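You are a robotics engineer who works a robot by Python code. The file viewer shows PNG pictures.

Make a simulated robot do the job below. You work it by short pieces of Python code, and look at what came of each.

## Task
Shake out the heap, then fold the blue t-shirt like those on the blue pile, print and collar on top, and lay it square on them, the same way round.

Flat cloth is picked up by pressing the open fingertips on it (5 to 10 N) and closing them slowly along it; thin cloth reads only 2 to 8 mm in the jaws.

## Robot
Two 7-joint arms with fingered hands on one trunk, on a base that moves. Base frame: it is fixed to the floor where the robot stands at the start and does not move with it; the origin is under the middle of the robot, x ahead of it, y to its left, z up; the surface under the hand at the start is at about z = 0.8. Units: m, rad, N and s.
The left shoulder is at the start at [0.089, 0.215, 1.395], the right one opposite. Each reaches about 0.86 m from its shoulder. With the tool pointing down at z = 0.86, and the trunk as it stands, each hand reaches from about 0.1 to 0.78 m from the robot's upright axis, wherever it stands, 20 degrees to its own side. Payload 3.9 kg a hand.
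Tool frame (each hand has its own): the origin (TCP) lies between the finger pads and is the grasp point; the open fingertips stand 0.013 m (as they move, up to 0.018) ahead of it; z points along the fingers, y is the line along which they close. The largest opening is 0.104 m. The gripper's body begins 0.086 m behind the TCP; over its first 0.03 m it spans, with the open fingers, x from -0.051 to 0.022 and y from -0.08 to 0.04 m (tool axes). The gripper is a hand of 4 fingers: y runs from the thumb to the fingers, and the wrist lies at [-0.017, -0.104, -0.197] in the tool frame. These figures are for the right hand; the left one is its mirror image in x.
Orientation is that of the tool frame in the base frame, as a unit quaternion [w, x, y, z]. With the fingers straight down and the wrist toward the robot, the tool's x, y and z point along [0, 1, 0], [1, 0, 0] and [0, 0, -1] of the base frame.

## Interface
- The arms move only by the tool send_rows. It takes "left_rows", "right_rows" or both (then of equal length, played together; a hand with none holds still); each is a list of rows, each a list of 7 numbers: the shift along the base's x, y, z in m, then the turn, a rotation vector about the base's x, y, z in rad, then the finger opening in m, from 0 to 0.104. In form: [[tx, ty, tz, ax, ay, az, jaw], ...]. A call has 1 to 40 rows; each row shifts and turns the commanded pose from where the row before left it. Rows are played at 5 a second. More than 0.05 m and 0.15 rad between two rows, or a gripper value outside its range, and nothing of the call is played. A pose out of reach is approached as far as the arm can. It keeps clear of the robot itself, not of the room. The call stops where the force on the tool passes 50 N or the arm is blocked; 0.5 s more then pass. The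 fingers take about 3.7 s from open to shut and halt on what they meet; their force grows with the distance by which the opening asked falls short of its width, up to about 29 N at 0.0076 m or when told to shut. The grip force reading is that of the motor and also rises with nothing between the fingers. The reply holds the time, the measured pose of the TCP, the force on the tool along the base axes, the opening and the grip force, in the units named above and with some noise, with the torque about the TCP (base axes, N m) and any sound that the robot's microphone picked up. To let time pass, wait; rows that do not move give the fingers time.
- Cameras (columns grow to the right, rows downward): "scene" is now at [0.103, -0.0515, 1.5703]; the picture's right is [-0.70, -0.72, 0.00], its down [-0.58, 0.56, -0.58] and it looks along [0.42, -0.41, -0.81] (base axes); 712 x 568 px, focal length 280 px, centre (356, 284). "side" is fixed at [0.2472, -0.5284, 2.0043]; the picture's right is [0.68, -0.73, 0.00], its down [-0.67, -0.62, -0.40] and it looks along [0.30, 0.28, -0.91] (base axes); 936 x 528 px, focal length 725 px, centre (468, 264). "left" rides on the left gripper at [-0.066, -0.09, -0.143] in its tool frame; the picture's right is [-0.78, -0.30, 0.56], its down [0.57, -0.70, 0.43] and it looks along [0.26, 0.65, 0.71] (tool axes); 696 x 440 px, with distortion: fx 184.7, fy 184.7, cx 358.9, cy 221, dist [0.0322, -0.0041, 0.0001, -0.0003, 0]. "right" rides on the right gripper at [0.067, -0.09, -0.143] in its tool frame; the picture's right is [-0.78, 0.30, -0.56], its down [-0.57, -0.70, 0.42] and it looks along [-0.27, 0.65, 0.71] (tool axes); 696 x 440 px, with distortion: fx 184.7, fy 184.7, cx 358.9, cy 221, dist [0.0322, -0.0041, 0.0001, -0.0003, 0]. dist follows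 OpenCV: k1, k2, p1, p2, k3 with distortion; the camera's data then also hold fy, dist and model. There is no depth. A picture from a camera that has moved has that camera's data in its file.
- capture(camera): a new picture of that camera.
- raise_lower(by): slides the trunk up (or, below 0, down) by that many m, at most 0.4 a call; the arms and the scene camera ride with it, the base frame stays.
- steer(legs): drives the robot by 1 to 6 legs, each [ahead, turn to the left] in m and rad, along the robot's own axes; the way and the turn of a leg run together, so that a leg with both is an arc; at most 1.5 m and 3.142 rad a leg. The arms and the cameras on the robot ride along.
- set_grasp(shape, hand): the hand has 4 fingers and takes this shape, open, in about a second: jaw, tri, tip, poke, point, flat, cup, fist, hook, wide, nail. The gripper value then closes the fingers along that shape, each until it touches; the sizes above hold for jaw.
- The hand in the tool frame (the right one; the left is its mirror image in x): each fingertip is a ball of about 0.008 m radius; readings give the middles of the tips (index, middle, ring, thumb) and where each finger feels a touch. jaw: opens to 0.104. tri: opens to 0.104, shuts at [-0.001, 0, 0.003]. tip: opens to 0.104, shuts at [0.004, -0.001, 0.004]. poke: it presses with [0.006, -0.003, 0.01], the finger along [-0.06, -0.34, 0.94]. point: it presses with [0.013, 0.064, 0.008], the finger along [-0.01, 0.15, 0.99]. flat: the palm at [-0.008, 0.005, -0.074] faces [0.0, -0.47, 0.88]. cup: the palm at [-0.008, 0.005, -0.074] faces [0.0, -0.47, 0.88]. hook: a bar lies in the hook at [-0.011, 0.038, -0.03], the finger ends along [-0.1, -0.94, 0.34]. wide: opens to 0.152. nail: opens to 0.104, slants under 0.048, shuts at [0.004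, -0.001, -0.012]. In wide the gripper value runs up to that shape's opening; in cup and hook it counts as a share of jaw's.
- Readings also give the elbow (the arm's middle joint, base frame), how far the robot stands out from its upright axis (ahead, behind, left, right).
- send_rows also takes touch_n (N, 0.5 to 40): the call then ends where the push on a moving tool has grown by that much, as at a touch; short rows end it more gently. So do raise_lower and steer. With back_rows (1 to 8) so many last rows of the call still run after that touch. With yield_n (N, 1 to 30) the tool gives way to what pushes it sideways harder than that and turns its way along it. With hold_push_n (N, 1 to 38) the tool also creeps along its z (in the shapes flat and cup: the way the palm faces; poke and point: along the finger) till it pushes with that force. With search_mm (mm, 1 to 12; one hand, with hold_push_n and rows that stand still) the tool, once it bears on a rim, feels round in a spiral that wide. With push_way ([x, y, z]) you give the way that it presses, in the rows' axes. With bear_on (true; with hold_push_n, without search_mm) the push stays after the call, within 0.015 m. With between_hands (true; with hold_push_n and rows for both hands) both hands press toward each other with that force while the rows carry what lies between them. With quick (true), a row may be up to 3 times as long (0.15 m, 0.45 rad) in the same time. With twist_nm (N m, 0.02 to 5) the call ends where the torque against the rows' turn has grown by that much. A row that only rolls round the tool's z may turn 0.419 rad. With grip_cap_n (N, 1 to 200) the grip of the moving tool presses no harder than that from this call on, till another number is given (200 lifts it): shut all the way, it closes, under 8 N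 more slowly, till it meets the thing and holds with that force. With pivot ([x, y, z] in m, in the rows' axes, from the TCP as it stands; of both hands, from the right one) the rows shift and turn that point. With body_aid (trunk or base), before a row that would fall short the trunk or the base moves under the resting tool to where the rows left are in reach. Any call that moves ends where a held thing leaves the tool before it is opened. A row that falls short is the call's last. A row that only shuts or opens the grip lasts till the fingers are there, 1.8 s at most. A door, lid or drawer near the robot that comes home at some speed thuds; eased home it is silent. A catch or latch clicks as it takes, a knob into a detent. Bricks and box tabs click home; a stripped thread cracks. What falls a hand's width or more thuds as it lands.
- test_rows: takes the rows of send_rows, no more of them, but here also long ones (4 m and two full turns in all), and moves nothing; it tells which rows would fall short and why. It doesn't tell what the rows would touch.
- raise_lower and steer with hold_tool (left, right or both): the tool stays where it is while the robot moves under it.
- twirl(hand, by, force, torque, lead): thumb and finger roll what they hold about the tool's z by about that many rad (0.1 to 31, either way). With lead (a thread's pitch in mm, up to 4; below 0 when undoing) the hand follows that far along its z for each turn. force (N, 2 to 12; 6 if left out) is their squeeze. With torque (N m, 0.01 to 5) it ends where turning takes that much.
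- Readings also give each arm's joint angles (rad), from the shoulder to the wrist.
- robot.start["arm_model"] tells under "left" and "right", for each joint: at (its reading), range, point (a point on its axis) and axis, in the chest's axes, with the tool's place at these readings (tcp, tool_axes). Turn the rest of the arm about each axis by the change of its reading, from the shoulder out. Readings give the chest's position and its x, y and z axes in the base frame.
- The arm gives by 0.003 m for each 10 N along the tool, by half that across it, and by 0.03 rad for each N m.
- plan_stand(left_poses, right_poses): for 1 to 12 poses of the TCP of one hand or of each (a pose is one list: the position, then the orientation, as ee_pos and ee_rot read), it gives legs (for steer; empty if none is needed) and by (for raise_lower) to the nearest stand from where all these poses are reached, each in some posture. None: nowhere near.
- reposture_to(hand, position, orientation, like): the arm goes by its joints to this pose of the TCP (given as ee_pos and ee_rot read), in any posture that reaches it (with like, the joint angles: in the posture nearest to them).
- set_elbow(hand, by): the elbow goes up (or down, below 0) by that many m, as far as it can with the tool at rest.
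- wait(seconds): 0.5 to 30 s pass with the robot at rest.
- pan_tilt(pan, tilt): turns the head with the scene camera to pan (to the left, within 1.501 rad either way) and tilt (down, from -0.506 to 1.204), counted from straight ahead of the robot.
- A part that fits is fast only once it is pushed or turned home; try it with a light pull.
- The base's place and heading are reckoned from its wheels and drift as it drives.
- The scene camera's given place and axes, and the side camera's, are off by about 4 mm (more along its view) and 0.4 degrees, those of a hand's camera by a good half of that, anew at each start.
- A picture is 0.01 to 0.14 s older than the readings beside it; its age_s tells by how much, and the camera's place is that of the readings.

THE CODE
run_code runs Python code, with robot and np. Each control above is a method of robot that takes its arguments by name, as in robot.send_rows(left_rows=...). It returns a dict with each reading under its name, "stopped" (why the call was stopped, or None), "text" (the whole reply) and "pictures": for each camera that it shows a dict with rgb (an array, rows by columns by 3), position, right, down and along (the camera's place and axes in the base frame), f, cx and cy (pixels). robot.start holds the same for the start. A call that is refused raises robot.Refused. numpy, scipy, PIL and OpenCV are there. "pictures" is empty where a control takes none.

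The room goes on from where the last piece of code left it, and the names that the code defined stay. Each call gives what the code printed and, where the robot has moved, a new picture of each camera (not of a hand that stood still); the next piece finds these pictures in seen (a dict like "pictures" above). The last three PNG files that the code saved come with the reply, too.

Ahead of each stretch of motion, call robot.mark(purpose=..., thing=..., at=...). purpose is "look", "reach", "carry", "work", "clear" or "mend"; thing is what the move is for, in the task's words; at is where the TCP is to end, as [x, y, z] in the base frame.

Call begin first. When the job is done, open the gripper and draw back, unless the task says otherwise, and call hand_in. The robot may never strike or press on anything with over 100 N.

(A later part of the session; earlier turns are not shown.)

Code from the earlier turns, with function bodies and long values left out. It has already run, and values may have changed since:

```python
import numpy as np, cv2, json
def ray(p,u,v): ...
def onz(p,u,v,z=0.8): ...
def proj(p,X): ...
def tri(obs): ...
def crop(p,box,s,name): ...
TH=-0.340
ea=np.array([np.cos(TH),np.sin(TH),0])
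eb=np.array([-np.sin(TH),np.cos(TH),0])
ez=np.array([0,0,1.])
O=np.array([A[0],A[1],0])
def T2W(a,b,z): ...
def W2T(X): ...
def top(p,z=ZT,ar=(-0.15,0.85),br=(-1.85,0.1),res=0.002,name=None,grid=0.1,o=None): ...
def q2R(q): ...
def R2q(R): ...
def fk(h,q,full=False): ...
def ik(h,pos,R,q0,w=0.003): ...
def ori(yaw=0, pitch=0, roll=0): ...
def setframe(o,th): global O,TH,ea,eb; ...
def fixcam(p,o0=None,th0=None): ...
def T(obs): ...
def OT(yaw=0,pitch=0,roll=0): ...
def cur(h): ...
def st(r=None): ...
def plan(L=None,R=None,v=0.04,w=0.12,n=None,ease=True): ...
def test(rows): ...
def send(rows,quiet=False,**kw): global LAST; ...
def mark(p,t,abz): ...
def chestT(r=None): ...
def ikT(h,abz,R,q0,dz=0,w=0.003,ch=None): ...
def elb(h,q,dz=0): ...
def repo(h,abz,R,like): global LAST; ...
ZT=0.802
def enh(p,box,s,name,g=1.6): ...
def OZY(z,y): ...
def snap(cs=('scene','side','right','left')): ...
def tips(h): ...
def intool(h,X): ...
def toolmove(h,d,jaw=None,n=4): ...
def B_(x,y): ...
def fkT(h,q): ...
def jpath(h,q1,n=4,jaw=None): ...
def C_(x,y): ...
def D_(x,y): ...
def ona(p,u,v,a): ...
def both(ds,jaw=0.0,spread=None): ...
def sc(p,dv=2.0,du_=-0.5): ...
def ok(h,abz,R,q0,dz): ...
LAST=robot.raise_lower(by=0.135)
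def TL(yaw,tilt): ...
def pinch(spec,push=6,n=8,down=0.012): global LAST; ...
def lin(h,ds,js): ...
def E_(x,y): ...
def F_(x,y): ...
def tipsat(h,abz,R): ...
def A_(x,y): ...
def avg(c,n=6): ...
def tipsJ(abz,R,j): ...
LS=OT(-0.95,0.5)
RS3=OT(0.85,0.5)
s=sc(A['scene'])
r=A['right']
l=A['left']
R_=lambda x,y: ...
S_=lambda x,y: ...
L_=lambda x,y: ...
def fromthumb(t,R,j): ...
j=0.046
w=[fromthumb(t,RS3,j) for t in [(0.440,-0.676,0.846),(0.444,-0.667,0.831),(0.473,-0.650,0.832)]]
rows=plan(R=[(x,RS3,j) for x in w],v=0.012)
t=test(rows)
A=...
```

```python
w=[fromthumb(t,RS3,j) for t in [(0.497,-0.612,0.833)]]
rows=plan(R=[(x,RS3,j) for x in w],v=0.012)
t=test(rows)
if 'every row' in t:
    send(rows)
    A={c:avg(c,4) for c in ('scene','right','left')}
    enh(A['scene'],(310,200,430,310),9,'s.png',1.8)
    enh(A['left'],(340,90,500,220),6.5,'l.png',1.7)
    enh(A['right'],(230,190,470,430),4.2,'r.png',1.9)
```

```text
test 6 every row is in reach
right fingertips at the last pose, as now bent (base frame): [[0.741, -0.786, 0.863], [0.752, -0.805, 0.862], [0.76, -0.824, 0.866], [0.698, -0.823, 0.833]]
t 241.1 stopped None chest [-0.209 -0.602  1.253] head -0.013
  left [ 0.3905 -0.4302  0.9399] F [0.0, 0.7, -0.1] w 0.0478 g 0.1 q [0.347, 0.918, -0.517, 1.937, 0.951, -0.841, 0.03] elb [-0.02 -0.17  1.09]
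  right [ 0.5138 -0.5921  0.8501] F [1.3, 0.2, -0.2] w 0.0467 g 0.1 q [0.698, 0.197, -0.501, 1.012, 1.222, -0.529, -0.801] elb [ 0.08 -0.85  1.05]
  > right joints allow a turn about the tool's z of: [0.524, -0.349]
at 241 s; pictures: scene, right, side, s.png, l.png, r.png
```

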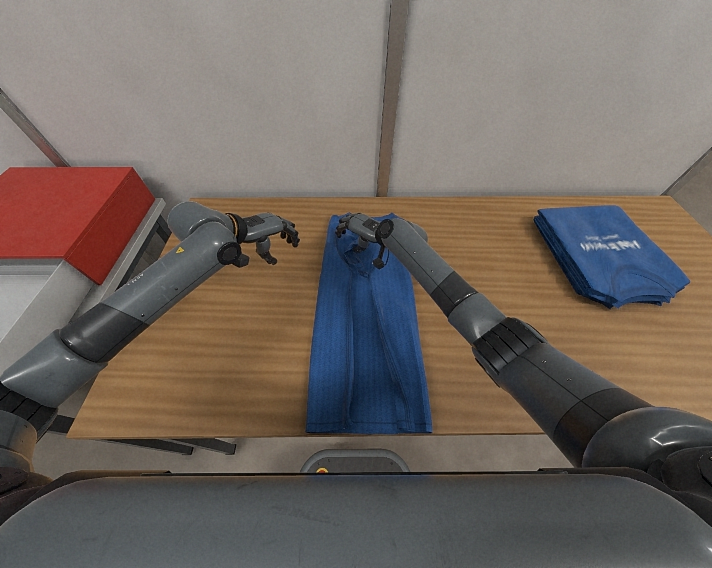

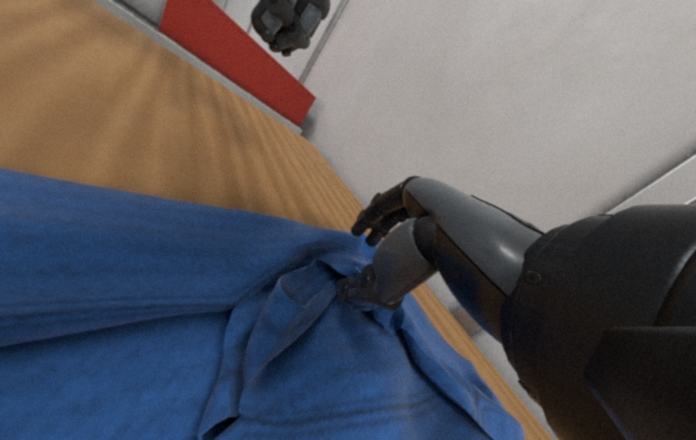

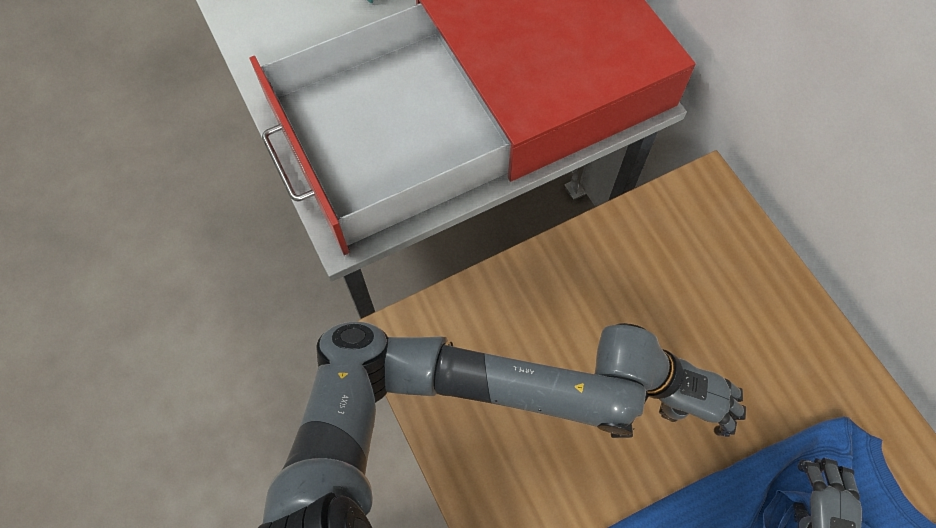

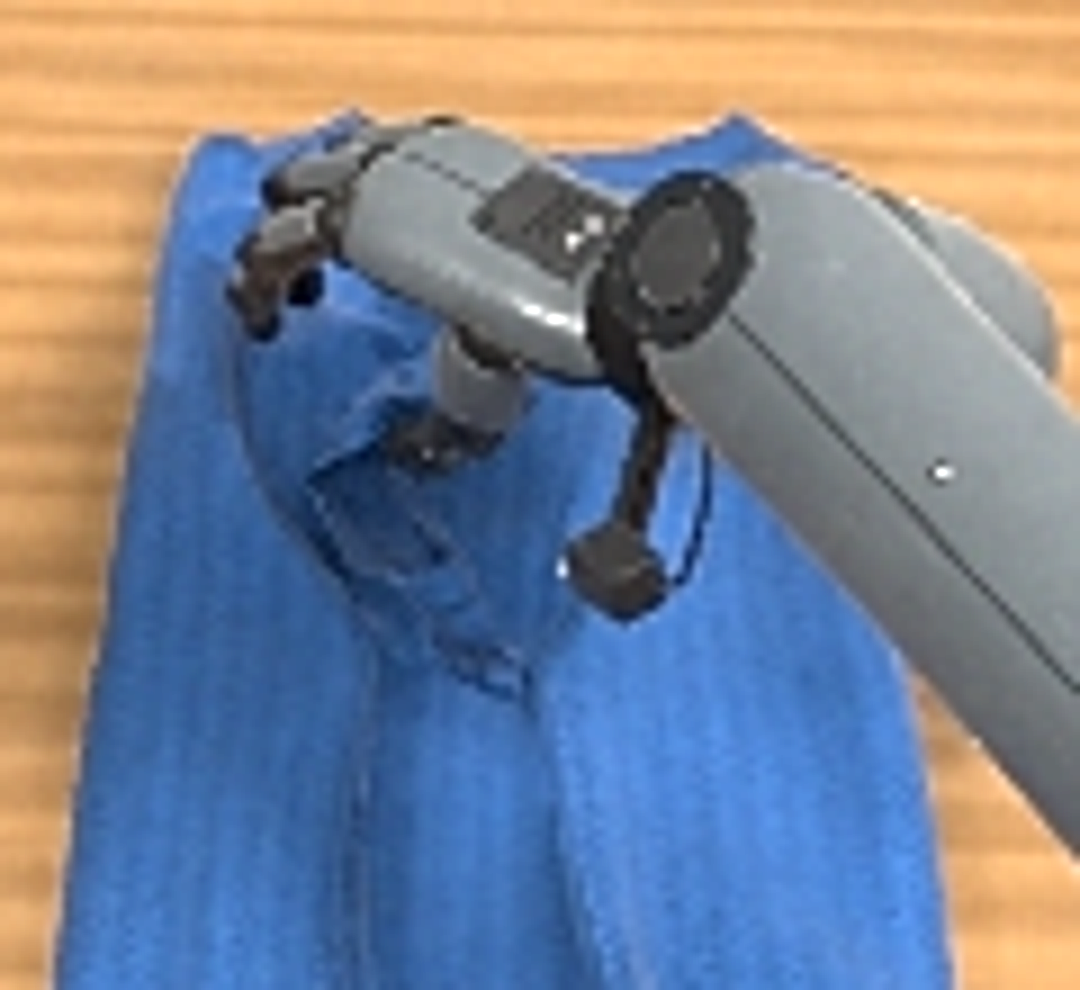

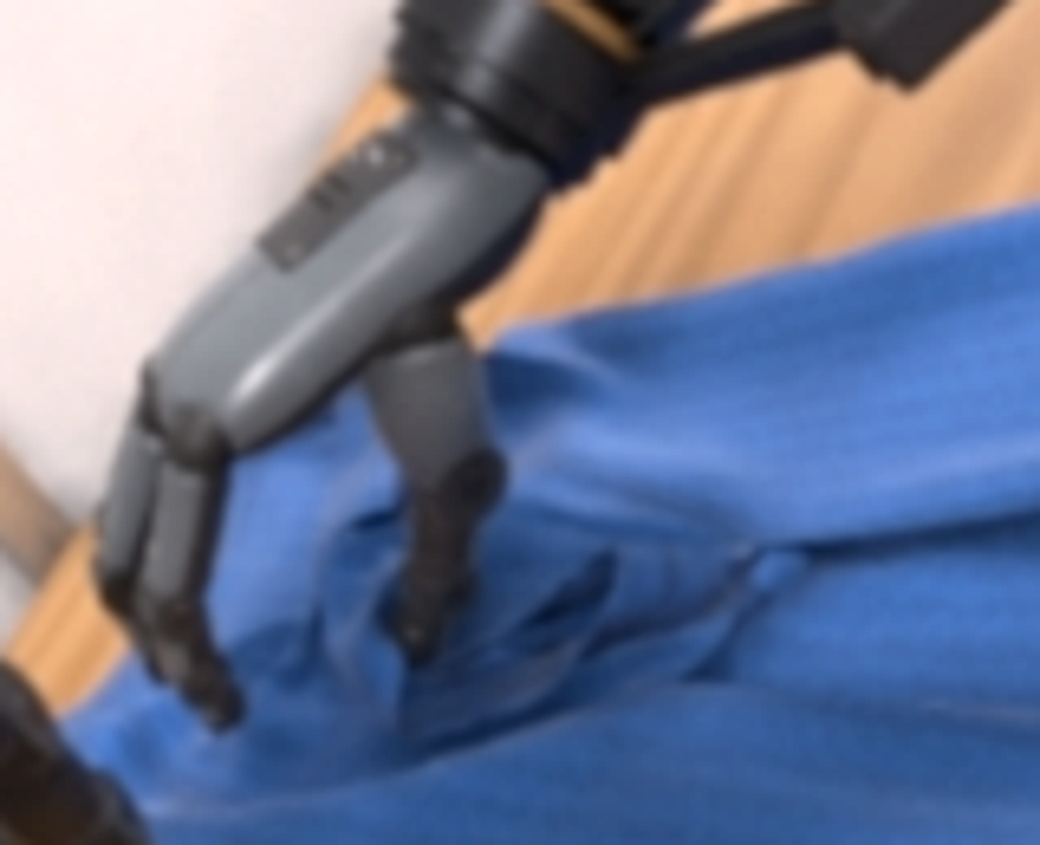

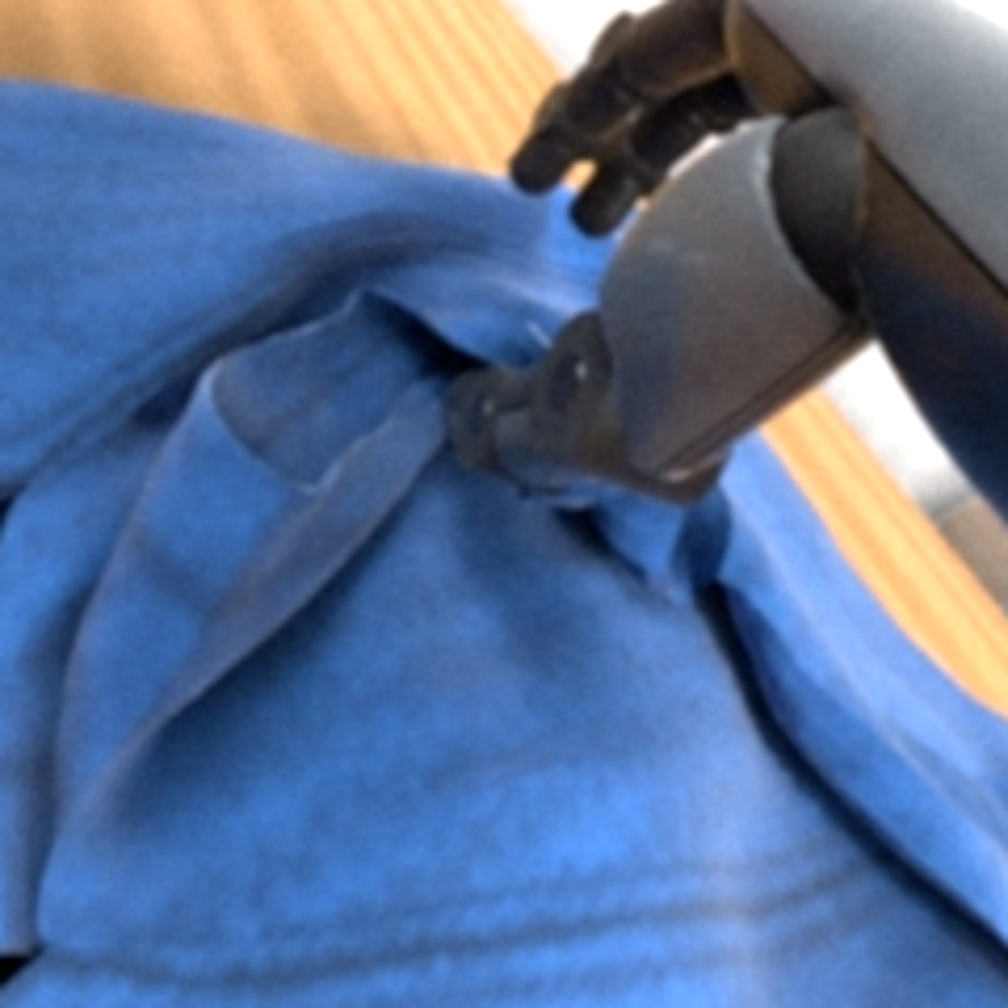

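```python
print(robot.start['arm_model']['right']['range'])
c0,Rc0=chestT();ct=W2T(c0)
def chat(a,z,b=None): return (T2W(a,ct[1] if b is None else b,z),Rc0)
qR=LAST['right_joint angles'];qL=LAST['left_joint angles']
q0=[0.0,0.5,-0.1,1.8,1.0,-0.5,0.0]
for cz in (1.254,1.35):
  for x in (0.38,0.45,0.52,0.58):
    for yaw in (0,0.3):
      for p in (0.45,0.7,0.9):
        o=ikT('right',(0.0,-0.735,0.81),OT(yaw,p),q0,ch=chat(-x,cz))
        print(cz,x,yaw,p,[np.round(v,3) for v in o])
```

```text
[[-1.15192, 2.96706], [-0.40143, 2.56563], [-2.56563, 2.56563], [0.03491, 2.51327], [-2.86234, 2.86234], [-2.00713, 2.00713], [-3.00197, 3.00197]]
1.254 0.38 0 0.45 [array([-0.977, -0.371, -0.501,  2.111, -0.176, -0.242, -0.359]), np.float64(0.0), np.float64(0.001)]
1.254 0.38 0 0.7 [array([-0.932, -0.161, -0.487,  2.086,  0.408,  0.08 , -0.765]), np.float64(0.0), np.float64(0.0)]
1.254 0.38 0 0.9 [array([-0.804,  0.086, -0.551,  1.966,  0.559,  0.447, -0.75 ]), np.float64(0.0), np.float64(0.0)]
1.254 0.38 0.3 0.45 [array([-0.78 ,  0.064, -0.449,  2.188,  0.133, -0.377, -0.348]), np.float64(0.0), np.float64(0.0)]
1.254 0.38 0.3 0.7 [array([-0.767,  0.25 , -0.475,  2.121,  0.507,  0.018, -0.578]), np.float64(0.0), np.float64(0.0)]
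1.254 0.38 0.3 0.9 [array([-0.67 ,  0.429, -0.582,  1.984,  0.557,  0.407, -0.515]), np.float64(0.0), np.float64(0.0)]
1.254 0.45 0 0.45 [array([-0.681, -0.371, -0.382,  1.952, -0.41 , -0.321, -0.054]), np.float64(0.0), np.float64(0.001)]
1.254 0.45 0 0.7 [array([-0.727, -0.321, -0.37 ,  1.969,  0.294, -0.036, -0.711]), np.float64(0.0), np.float64(0.0)]
1.254 0.45 0 0.9 [array([-0.636, -0.046, -0.449,  1.88 ,  0.562,  0.312, -0.771]), np.float64(0.0), np.float64(0.0)]
1.254 0.45 0.3 0.45 [array([-0.539,  0.031, -0.387,  2.054,  0.092, -0.465, -0.241]), np.float64(0.0), np.float64(0.0)]
1.254 0.45 0.3 0.7 [array([-0.573,  0.139, -0.402,  2.008,  0.462, -0.104, -0.524]), np.float64(0.0), np.float64(0.0)]
1.254 0.45 0.3 0.9 [array([-0.498,  0.346, -0.52 ,  1.896,  0.605,  0.286, -0.518]), np.float64(0.0), np.float64(0.0)]
1.254 0.52 0 0.45 [array([-0.395, -0.371, -0.252,  1.784, -0.467, -0.39 ,  0.063]), np.float64(0.0), np.float64(0.001)]
1.254 0.52 0 0.7 [array([-0.461, -0.371, -0.232,  1.735, -0.216, -0.022, -0.192]), np.float64(0.002), np.float64(0.011)]
1.254 0.52 0 0.9 [array([-0.435, -0.154, -0.329,  1.747,  0.551,  0.219, -0.78 ]), np.float64(0.0), np.float64(0.0)]
1.254 0.52 0.3 0.45 [array([-0.299,  0.025, -0.327,  1.885,  0.089, -0.512, -0.162]), np.float64(0.0), np.float64(0.0)]
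1.254 0.52 0.3 0.7 [array([-0.36 ,  0.071, -0.33 ,  1.854,  0.434, -0.174, -0.474]), np.float64(0.0), np.float64(0.0)]
1.254 0.52 0.3 0.9 [array([-0.309,  0.278, -0.465,  1.761,  0.644,  0.206, -0.513]), np.float64(0.0), np.float64(0.0)]
1.254 0.58 0 0.45 [array([-0.156, -0.371, -0.127,  1.613, -0.482, -0.414,  0.113]), np.float64(0.0), np.float64(0.001)]
1.254 0.58 0 0.7 [array([-0.221, -0.371, -0.094,  1.538, -0.485, -0.02 ,  0.108]), np.float64(0.003), np.float64(0.022)]
1.254 0.58 0 0.9 [array([-0.237, -0.212, -0.217,  1.599,  0.553,  0.178, -0.788]), np.float64(0.0), np.float64(0.0)]
1.254 0.58 0.3 0.45 [array([-0.098,  0.032, -0.281,  1.711,  0.109, -0.519, -0.115]), np.float64(0.0), np.float64(0.0)]
1.254 0.58 0.3 0.7 [array([-0.168,  0.043, -0.273,  1.692,  0.434, -0.197, -0.443]), np.float64(0.0), np.float64(0.0)]
1.254 0.58 0.3 0.9 [array([-0.132,  0.243, -0.432,  1.609,  0.678,  0.177, -0.498]), np.float64(0.0), np.float64(0.0)]
1.35 0.38 0 0.45 [array([-0.798, -0.364, -0.31 ,  1.837,  0.225, -0.094, -0.675]), np.float64(0.0), np.float64(0.0)]
1.35 0.38 0 0.7 [array([-0.702, -0.026, -0.449,  1.734,  0.595,  0.331, -0.763]), np.float64(0.0), np.float64(0.0)]
1.35 0.38 0 0.9 [array([-0.58 ,  0.115, -0.568,  1.547,  0.589,  0.701, -0.635]), np.float64(0.0), np.float64(0.0)]
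1.35 0.38 0.3 0.45 [array([-0.662,  0.068, -0.4  ,  1.876,  0.357, -0.173, -0.522]), np.float64(0.0), np.float64(0.0)]
1.35 0.38 0.3 0.7 [array([-0.571,  0.329, -0.561,  1.754,  0.608,  0.292, -0.555]), np.float64(0.0), np.float64(0.0)]
1.35 0.38 0.3 0.9 [array([-0.469,  0.392, -0.681,  1.557,  0.544,  0.662, -0.418]), np.float64(0.0), np.float64(0.0)]
1.35 0.45 0 0.45 [array([-0.542, -0.371, -0.199,  1.593, -0.501, -0.053,  0.09 ]), np.float64(0.001), np.float64(0.006)]
1.35 0.45 0 0.7 [array([-0.528, -0.143, -0.332,  1.636,  0.571,  0.22 , -0.781]), np.float64(0.0), np.float64(0.0)]
1.35 0.45 0 0.9 [array([-0.418,  0.05 , -0.492,  1.463,  0.63 ,  0.608, -0.659]), np.float64(0.0), np.float64(0.0)]
1.35 0.45 0.3 0.45 [array([-0.459,  0.008, -0.333,  1.747,  0.303, -0.248, -0.45 ]), np.float64(0.0), np.float64(0.0)]
1.35 0.45 0.3 0.7 [array([-0.405,  0.256, -0.498,  1.654,  0.637,  0.192, -0.554]), np.float64(0.0), np.float64(0.0)]
1.35 0.45 0.3 0.9 [array([-0.308,  0.346, -0.645,  1.465,  0.593,  0.582, -0.405]), np.float64(0.0), np.float64(0.0)]
1.35 0.52 0 0.45 [array([-0.282, -0.371, -0.064,  1.398, -0.744, -0.076,  0.362]), np.float64(0.001), np.float64(0.005)]
1.35 0.52 0 0.7 [array([-0.314, -0.228, -0.198,  1.49 ,  0.551,  0.153, -0.793]), np.float64(0.0), np.float64(0.0)]
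1.35 0.52 0 0.9 [array([-0.227,  0.   , -0.418,  1.326,  0.674,  0.551, -0.673]), np.float64(0.0), np.float64(0.0)]
1.35 0.52 0.3 0.45 [array([-0.239, -0.021, -0.268,  1.577,  0.281, -0.284, -0.391]), np.float64(0.0), np.float64(0.0)]
1.35 0.52 0.3 0.7 [array([-0.214,  0.203, -0.448,  1.506,  0.666,  0.135, -0.543]), np.float64(0.0), np.float64(0.0)]
1.35 0.52 0.3 0.9 [array([-0.122,  0.302, -0.626,  1.317,  0.639,  0.539, -0.376]), np.float64(0.0), np.float64(0.0)]
1.35 0.58 0 0.45 [array([-0.046, -0.371,  0.077,  1.207, -0.847, -0.077,  0.466]), np.float64(0.001), np.float64(0.006)]
1.35 0.58 0 0.7 [array([-0.102, -0.259, -0.078,  1.323,  0.563,  0.134, -0.813]), np.float64(0.0), np.float64(0.0)]
1.35 0.58 0 0.9 [array([-0.033, -0.021, -0.369,  1.153,  0.723,  0.541, -0.671]), np.float64(0.0), np.float64(0.0)]
1.35 0.58 0.3 0.45 [array([-0.039, -0.026, -0.217,  1.393,  0.291, -0.282, -0.358]), np.float64(0.0), np.float64(0.0)]
1.35 0.58 0.3 0.7 [array([-0.028,  0.184, -0.431,  1.333,  0.707,  0.128, -0.523]), np.float64(0.0), np.float64(0.0)]
1.35 0.58 0.3 0.9 [array([ 0.062,  0.267, -0.633,  1.129,  0.676,  0.542, -0.329]), np.float64(0.0), np.float64(0.0)]
at 241 s; pictures: none, as the robot has not moved
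```

```python
for cz in (1.33,1.37):
  for (x,z) in ((0.45,1.0),(0.48,1.10),(0.52,1.11),(0.60,1.07)):
    for yaw,p in ((0.35,0.75),(0.35,0.45),(0.6,0.45)):
        o=ikT('right',(0.0,-0.735,z),OT(yaw,p),[0,0.5,-0.4,2,0.6,-0.5,-0.3],ch=chat(-x,cz))
        print(cz,x,z,yaw,p,np.round(o[0],2),round(o[1],3))
  for x in (0.62,0.66,0.70):
    for yaw,p in ((0.2,0.0),(0.2,-0.15),(0.2,0.4)):
        o=ikT('right',(0.0,-0.75,0.815),OT(yaw,p),[0.3,0.3,-0.2,1,0.6,-0.5,-0.3],ch=chat(-x,cz))
        print(' far',cz,x,yaw,p,np.round(o[0],2),round(o[1],3))
```

```text
1.33 0.45 1.0 0.35 0.75 [-0.62  0.18 -0.41  2.32  0.31 -0.31 -0.36] 0.0
1.33 0.45 1.0 0.35 0.45 [-0.48  0.18 -0.43  2.37  0.04 -0.77 -0.05] 0.0
1.33 0.45 1.0 0.6 0.45 [-0.37  0.51 -0.36  2.38  0.46 -0.73 -0.14] 0.0
1.33 0.48 1.1 0.35 0.75 [-0.45  0.14 -0.39  2.48  0.14 -0.63 -0.14] 0.0
1.33 0.48 1.1 0.35 0.45 [-0.24  0.01 -0.36  2.48  0.05 -1.17 -0.11] 0.001
1.33 0.48 1.1 0.6 0.45 [-0.16  0.31 -0.22  2.48  0.51 -1.15 -0.15] 0.001
1.33 0.52 1.11 0.35 0.75 [-0.28  0.14 -0.34  2.39  0.14 -0.69 -0.08] 0.0
1.33 0.52 1.11 0.35 0.45 [-0.05  0.3  -0.35  2.39  0.13 -1.13  0.18] 0.0
1.33 0.52 1.11 0.6 0.45 [ 0.    0.57 -0.26  2.38  0.58 -1.02  0.07] 0.0
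1.33 0.6 1.07 0.35 0.75 [-0.07  0.12 -0.26  2.07  0.23 -0.59 -0.11] 0.0
1.33 0.6 1.07 0.35 0.45 [ 0.12  0.27 -0.31  2.07  0.19 -0.98  0.14] 0.0
1.33 0.6 1.07 0.6 0.45 [ 0.18  0.53 -0.31  2.06  0.64 -0.89 -0.02] 0.0
 far 1.33 0.62 0.2 0.0 [ 0.29  0.05 -0.27  1.25  0.04 -0.86  0.14] 0.0
 far 1.33 0.62 0.2 -0.15 [ 0.4   0.1  -0.32  1.16  0.14 -1.01  0.18] 0.0
 far 1.33 0.62 0.2 0.4 [ 0.08 -0.14 -0.07  1.34  0.07 -0.39 -0.24] 0.0
 far 1.33 0.66 0.2 0.0 [ 0.44  0.07 -0.27  1.04  0.1  -0.79  0.16] 0.0
 far 1.33 0.66 0.2 -0.15 [ 0.57  0.1  -0.33  0.92  0.21 -0.92  0.18] 0.0
 far 1.33 0.66 0.2 0.4 [ 0.23 -0.13 -0.02  1.17  0.08 -0.35 -0.22] 0.0
 far 1.33 0.7 0.2 0.0 [ 0.64  0.08 -0.3   0.76  0.19 -0.69  0.16] 0.0
 far 1.33 0.7 0.2 -0.15 [ 0.82  0.08 -0.39  0.53  0.37 -0.76  0.15] 0.0
 far 1.33 0.7 0.2 0.4 [ 0.4  -0.1   0.03  0.95  0.1  -0.29 -0.21] 0.0
1.37 0.45 1.0 0.35 0.75 [-0.61  0.2  -0.41  2.21  0.39 -0.2  -0.41] 0.0
1.37 0.45 1.0 0.35 0.45 [-0.51  0.15 -0.42  2.27  0.07 -0.66 -0.13] 0.0
1.37 0.45 1.0 0.6 0.45 [-0.39  0.5  -0.39  2.28  0.47 -0.63 -0.2 ] 0.0
1.37 0.48 1.1 0.35 0.75 [-0.5   0.13 -0.38  2.4   0.2  -0.51 -0.22] 0.0
1.37 0.48 1.1 0.35 0.45 [-0.28  0.24 -0.4   2.42  0.05 -0.97  0.08] 0.0
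1.37 0.48 1.1 0.6 0.45 [-0.21  0.53 -0.3   2.42  0.5  -0.9  -0.02] 0.0
1.37 0.52 1.11 0.35 0.75 [-0.34  0.12 -0.34  2.31  0.19 -0.58 -0.16] 0.0
1.37 0.52 1.11 0.35 0.45 [-0.13  0.26 -0.36  2.33  0.11 -1.01  0.12] 0.0
1.37 0.52 1.11 0.6 0.45 [-0.06  0.54 -0.29  2.32  0.55 -0.92  0.  ] 0.0
1.37 0.6 1.07 0.35 0.75 [-0.1   0.1  -0.26  2.    0.28 -0.49 -0.19] 0.0
1.37 0.6 1.07 0.35 0.45 [ 0.06  0.23 -0.32  2.    0.17 -0.88  0.09] 0.0
1.37 0.6 1.07 0.6 0.45 [ 0.14  0.5  -0.34  1.99  0.63 -0.81 -0.08] 0.0
 far 1.37 0.62 0.2 0.0 [ 0.32  0.03 -0.25  1.08  0.03 -0.73  0.14] 0.0
 far 1.37 0.62 0.2 -0.15 [ 0.43  0.07 -0.32  0.99  0.13 -0.87  0.18] 0.0
 far 1.37 0.62 0.2 0.4 [ 0.13 -0.15 -0.03  1.18  0.15 -0.27 -0.33] 0.0
 far 1.37 0.66 0.2 0.0 [ 0.49  0.04 -0.27  0.85  0.1  -0.65  0.16] 0.0
 far 1.37 0.66 0.2 -0.15 [ 0.64  0.07 -0.36  0.69  0.24 -0.76  0.17] 0.0
 far 1.37 0.66 0.2 0.4 [ 0.3  -0.13  0.03  0.98  0.17 -0.23 -0.33] 0.0
 far 1.37 0.7 0.2 0.0 [ 0.77  0.05 -0.38  0.42  0.3  -0.47  0.16] 0.0
 far 1.37 0.7 0.2 -0.15 [ 1.    0.16 -1.48  0.35  1.31 -0.47  0.34] 0.008
 far 1.37 0.7 0.2 0.4 [ 0.5  -0.09  0.07  0.72  0.25 -0.15 -0.36] 0.0
at 241 s; pictures: none, as the robot has not moved
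```

```python
w=[fromthumb(t,RS3,j) for t in [(0.508,-0.594,0.834),(0.500,-0.604,0.848),(0.485,-0.625,0.868)]]
rows=plan(R=[(x,RS3,j) for x in w],v=0.014)
t=test(rows)
if 'every row' in t:
    send(rows,quiet=True)
    mark('reach','blue t-shirt hem',(0.02,-0.735,0.84))
    LAST=robot.raise_lower(by=0.10);st()
    A={c:avg(c,4) for c in ('scene','right','left')}
    enh(A['scene'],(310,210,430,320),9,'s.png',1.8)
    enh(A['left'],(320,120,500,280),6,'l.png',1.7)
    enh(A['right'],(230,190,470,430),4.2,'r.png',1.9)
```

```text
test 7 every row is in reach
right fingertips at the last pose, as now bent (base frame): [[0.726, -0.795, 0.898], [0.736, -0.813, 0.898], [0.745, -0.833, 0.901], [0.682, -0.832, 0.868]]
t 245.3 stopped None chest [-0.208 -0.602  1.353] head -0.013
  left [ 0.3905 -0.4296  1.0388] F [0.2, 0.7, 0.0] w 0.0481 g 0.1 q [0.344, 0.918, -0.517, 1.937, 0.951, -0.84, 0.026] elb [-0.02 -0.17  1.19]
  right [ 0.5028 -0.6059  0.9861] F [1.2, 0.3, -0.3] w 0.0467 g 0.1 q [0.634, 0.293, -0.534, 1.232, 1.108, -0.567, -0.593] elb [ 0.06 -0.88  1.14]
at 245 s; pictures: scene, right, left, side, s.png, l.png, r.png
```

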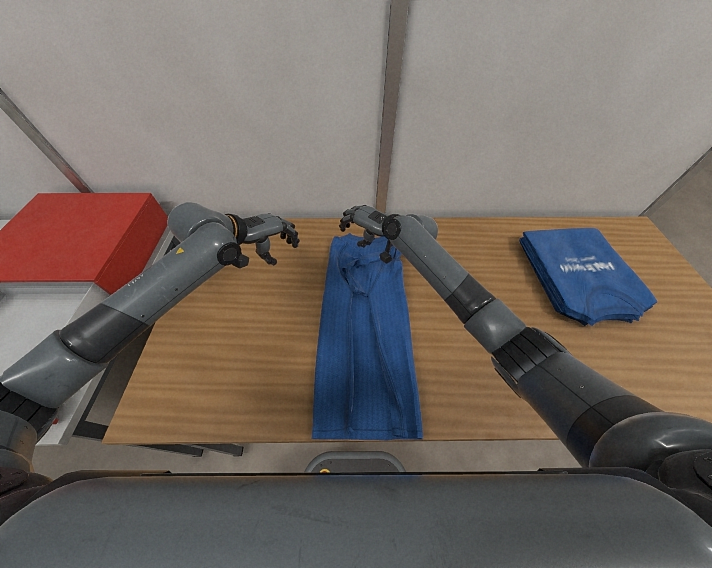

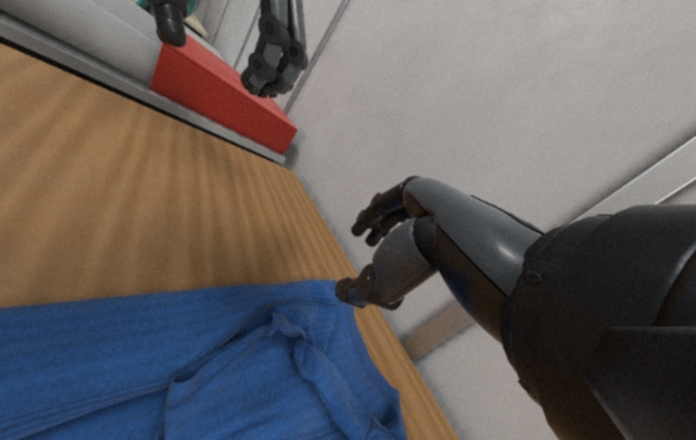

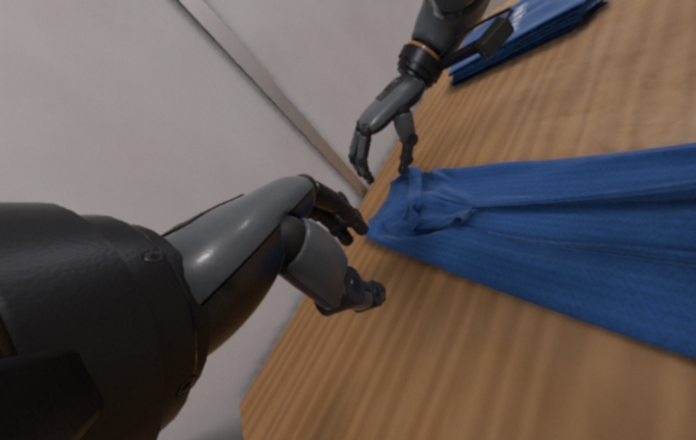

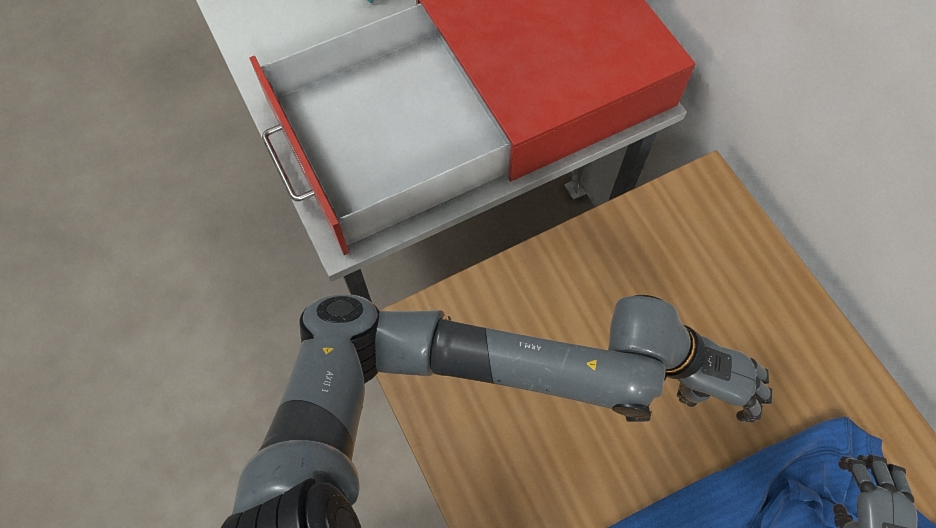

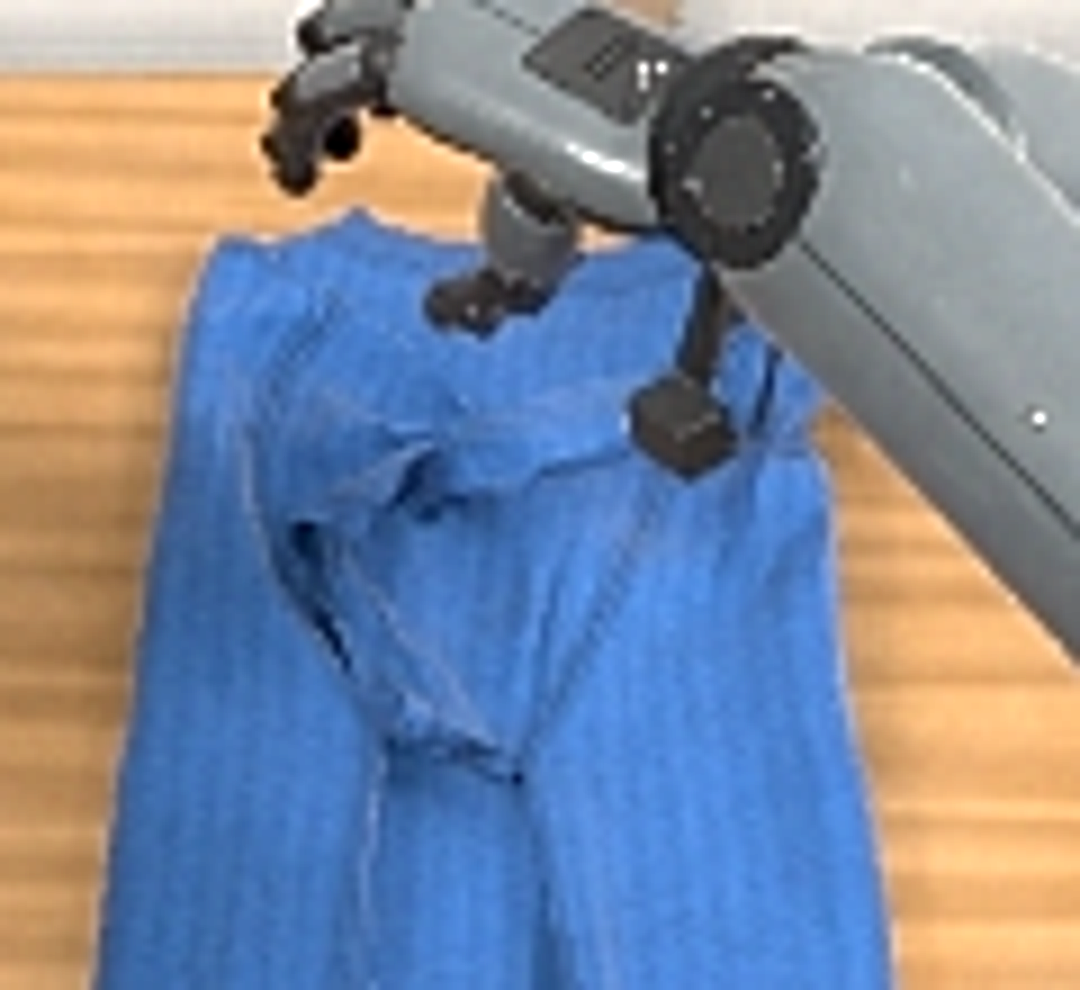

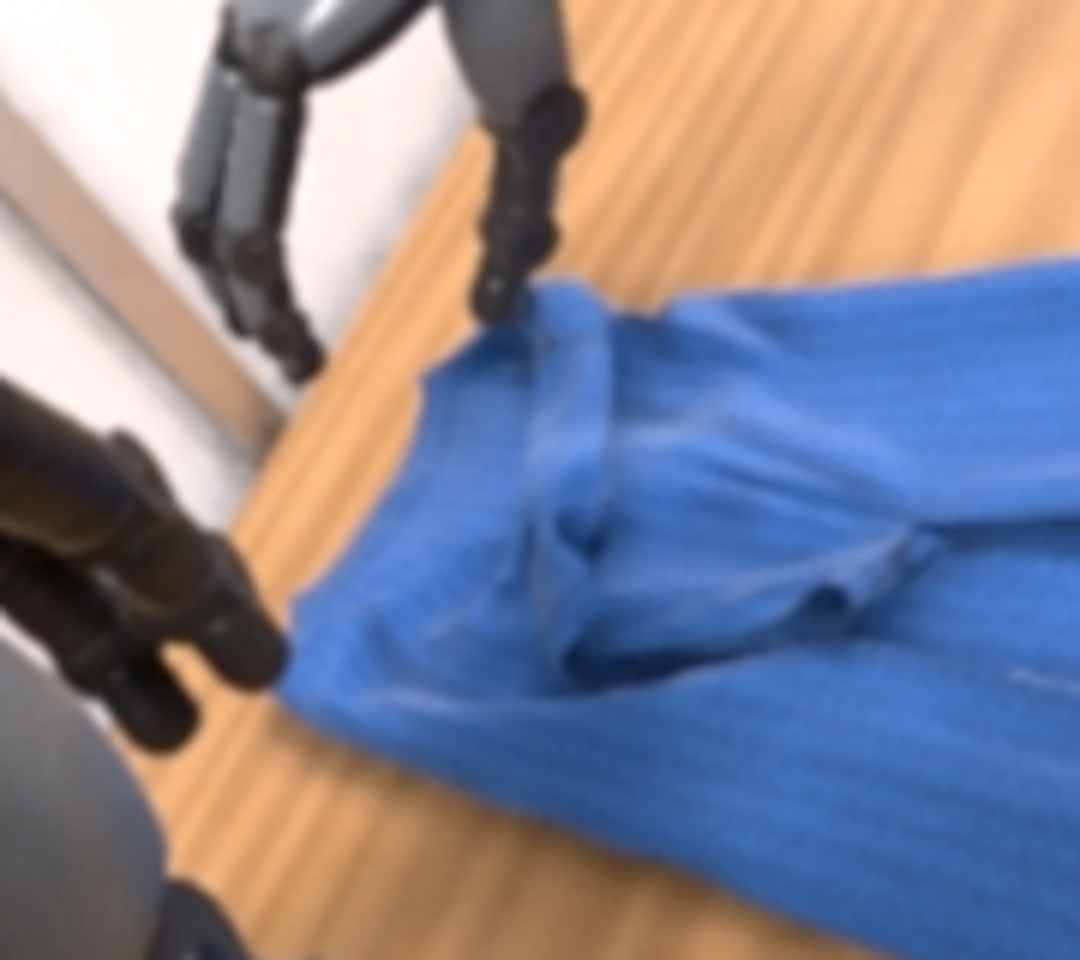

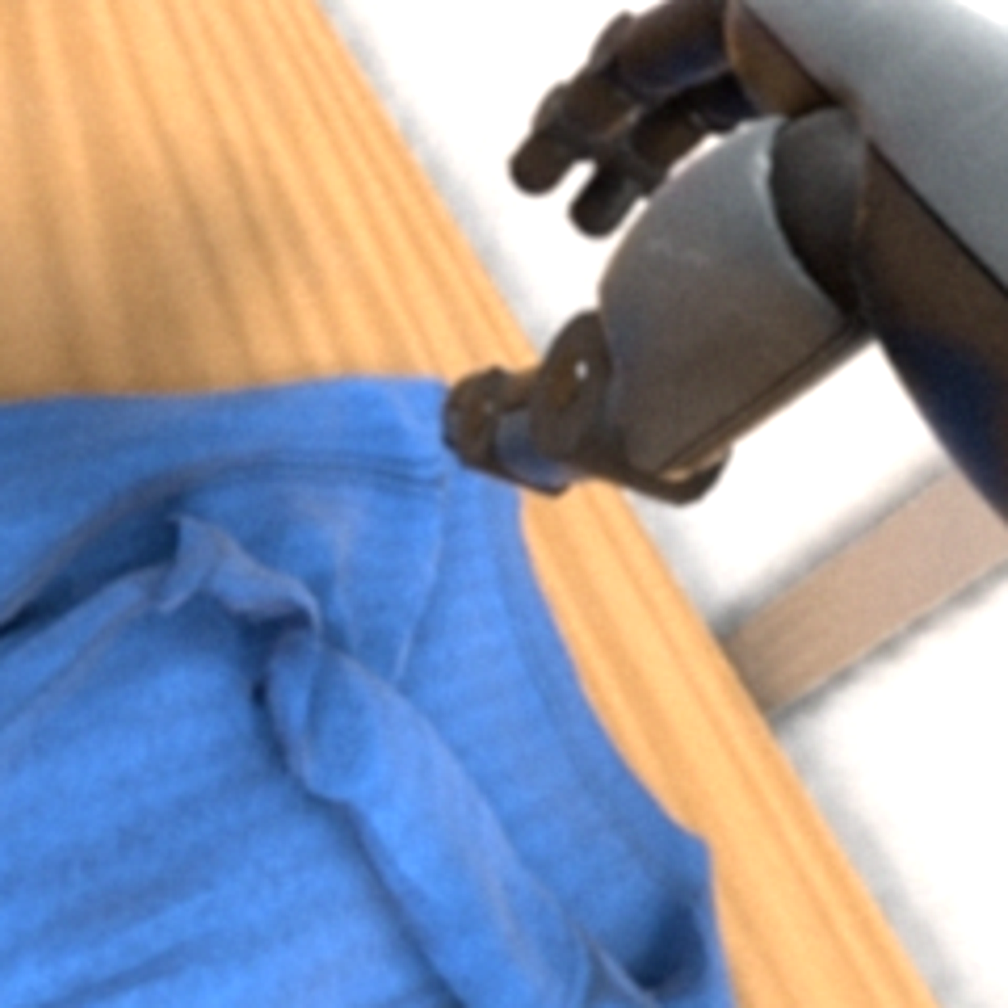

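```python
def edges(p,segs,half=0.03):
    """sub-pixel table edges in the table frame from a top view; segs: ('a',a0,(b0,b1),sign) or ('b',b0,(a0,a1),sign)"""
    out=[]
    rgb=p['rgb'].astype(np.float32);wood=(rgb[...,0]-rgb[...,2])/(rgb.sum(2)+1)*3
    for kind,v0,(u0,u1),sg in segs:
        pts=[]
        for u in np.linspace(u0,u1,14):
            vs=v0+np.arange(-half,half,0.0005)*sg   # from outside to inside
            X=np.array([T2W(v,u,ZT) if kind=='a' else T2W(u,v,ZT) for v in vs])
            uv=proj(p,X).astype(np.float32)
            w=cv2.remap(wood,uv[:,0][None],uv[:,1][None],cv2.INTER_LINEAR)[0]
            lo,hi=np.median(w[:20]),np.median(w[-20:])
            if hi-lo<0.25: continue
            k=np.argmax(w>(lo+hi)/2);pts.append((u,vs[k]))
        pts=np.array(pts)
        if len(pts)>2:
            c=np.polyfit(pts[:,0]-pts[:,0].mean(),pts[:,1],1);print(kind,v0,'at',round(pts[:,0].mean(),3),'->',round(c[1],4),'slope',round(c[0],4),'n',len(pts),'sd',round(np.std(pts[:,1]-np.polyval(c,pts[:,0]-pts[:,0].mean())),4))
        else: print(kind,v0,'none')
        out.append(pts)
    return out
SEG=[('a',0,(-0.05,-0.45),1),('a',0,(-0.82,-1.05),1),('b',0,(0.03,0.3),-1),('a',0.777,(-0.8,-1.15),-1)]
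edges(sc(A['scene']),SEG)
LAST=robot.steer(legs=[[-0.21,0]]);st()
A={c:avg(c,4) for c in ('scene',)}
edges(sc(A['scene']),SEG)
top(sc(A['scene']),z=0.806,ar=(-0.1,0.75),br=(-0.95,-0.35),res=0.0008,name='t.png',grid=0.05);
```

```text
a 0 at -0.25 -> -0.0003 slope -0.0026 n 14 sd 0.0011
a 0 at -0.935 -> -0.0006 slope -0.0012 n 14 sd 0.0002
b 0 at 0.156 -> 0.002 slope 0.0343 n 13 sd 0.0023
a 0.777 at -1.042 -> 0.7855 slope 0.0037 n 9 sd 0.0007
t 247.1 stopped None chest [-0.41  -0.6    1.353] head -0.011
  left [ 0.1888 -0.4281  1.0375] F [0.4, 0.3, 0.1] w 0.0481 g 0.1 q [0.344, 0.918, -0.517, 1.937, 0.951, -0.84, 0.028] elb [-0.22 -0.17  1.19]
  right [ 0.3004 -0.6043  0.9844] F [1.6, 0.1, -0.8] w 0.0467 g 0.1 q [0.634, 0.295, -0.534, 1.232, 1.108, -0.569, -0.592] elb [-0.14 -0.87  1.14]
a 0 at -0.25 -> -0.0038 slope -0.0021 n 14 sd 0.0015
a 0 at -0.891 -> -0.0053 slope -0.0042 n 9 sd 0.0005
b 0 at 0.092 -> 0.0011 slope -0.1032 n 7 sd 0.005
a 0.777 at -0.975 -> 0.7914 slope 0.0018 n 14 sd 0.0007
at 247 s; pictures: scene, right, left, side, t.png
```

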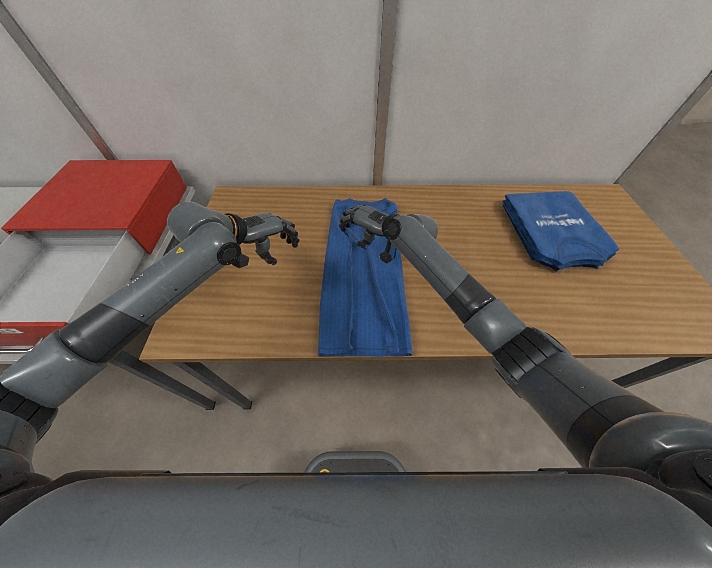

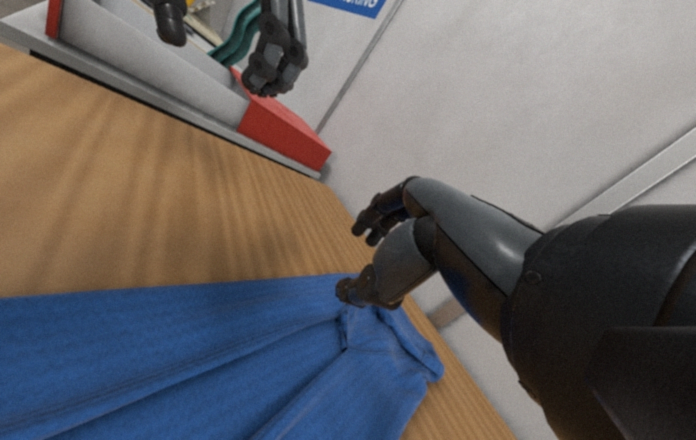

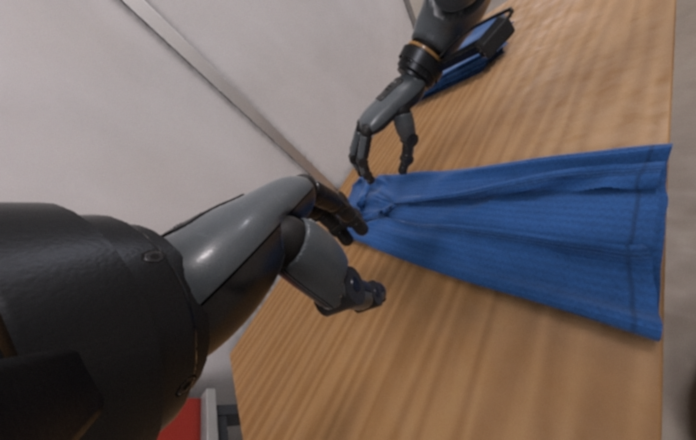

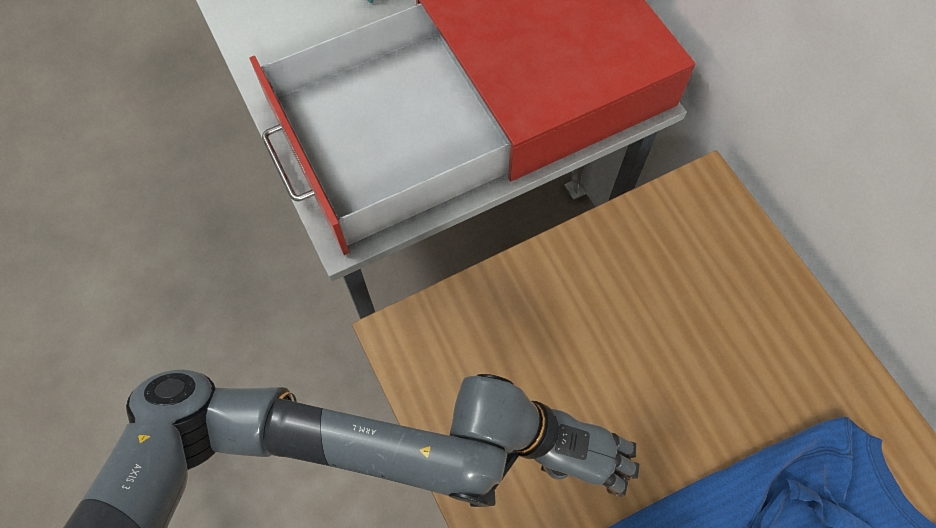

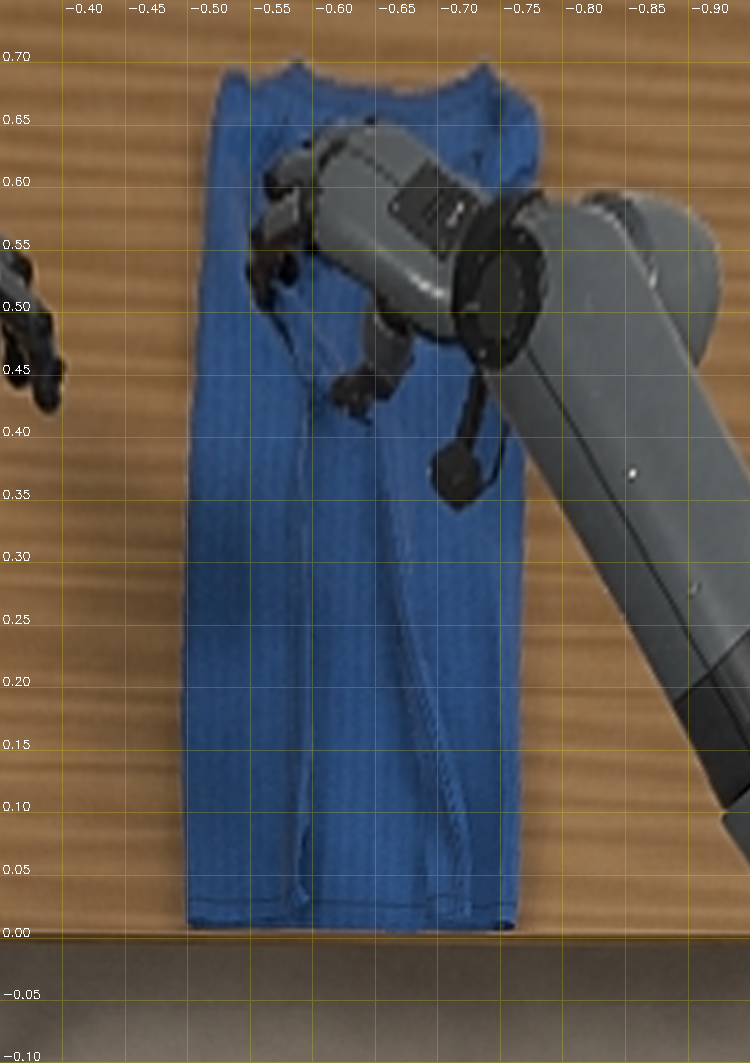

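```python
setframe((O+0.004*ea)[:2],TH)
HR=OT(0.3,0.8);HL=OT(-0.3,0.8)
def fromfing(t,R,j): return W2T(T2W(*t)-R.apply([0,(j/2+0.008),0.004]))
j=0.08
pR=fromfing((0.040,-0.737,0.835),HR,j);pL=fromfing((0.040,-0.526,0.835),HL,j)
print(pR,pL,tipsJ(pR,HR,j))
mark('reach','blue t-shirt hem corners',pR)
rows=plan(L=[((0.07,-0.49,0.93),OT(-0.42,0.62),0.07),(pL+[0,0,0.055],HL,j),(pL,HL,j)],
          R=[((0.09,-0.72,0.92),OT(0.42,0.72),0.07),(pR+[0,0,0.055],HR,j),(pR,HR,j)],v=0.04)
t=test(rows)
```

```text
[ 0.00531045 -0.74773074  0.80335373] [ 0.00531045 -0.51526926  0.80335373] [[ 0.037  -0.7274  0.835 ]
 [ 0.0433 -0.7475  0.835 ]
 [ 0.0467 -0.7684  0.8378]
 [-0.0246 -0.757   0.7668]]
test 12 every row is in reach
left fingertips at the last pose, as now bent (base frame): [[0.28, -0.596, 0.826], [0.293, -0.579, 0.826], [0.303, -0.56, 0.829], [0.248, -0.56, 0.779]]
right fingertips at the last pose, as now bent (base frame): [[0.215, -0.783, 0.825], [0.214, -0.804, 0.825], [0.211, -0.825, 0.827], [0.17, -0.792, 0.78]]
at 247 s; pictures: scene, side
```

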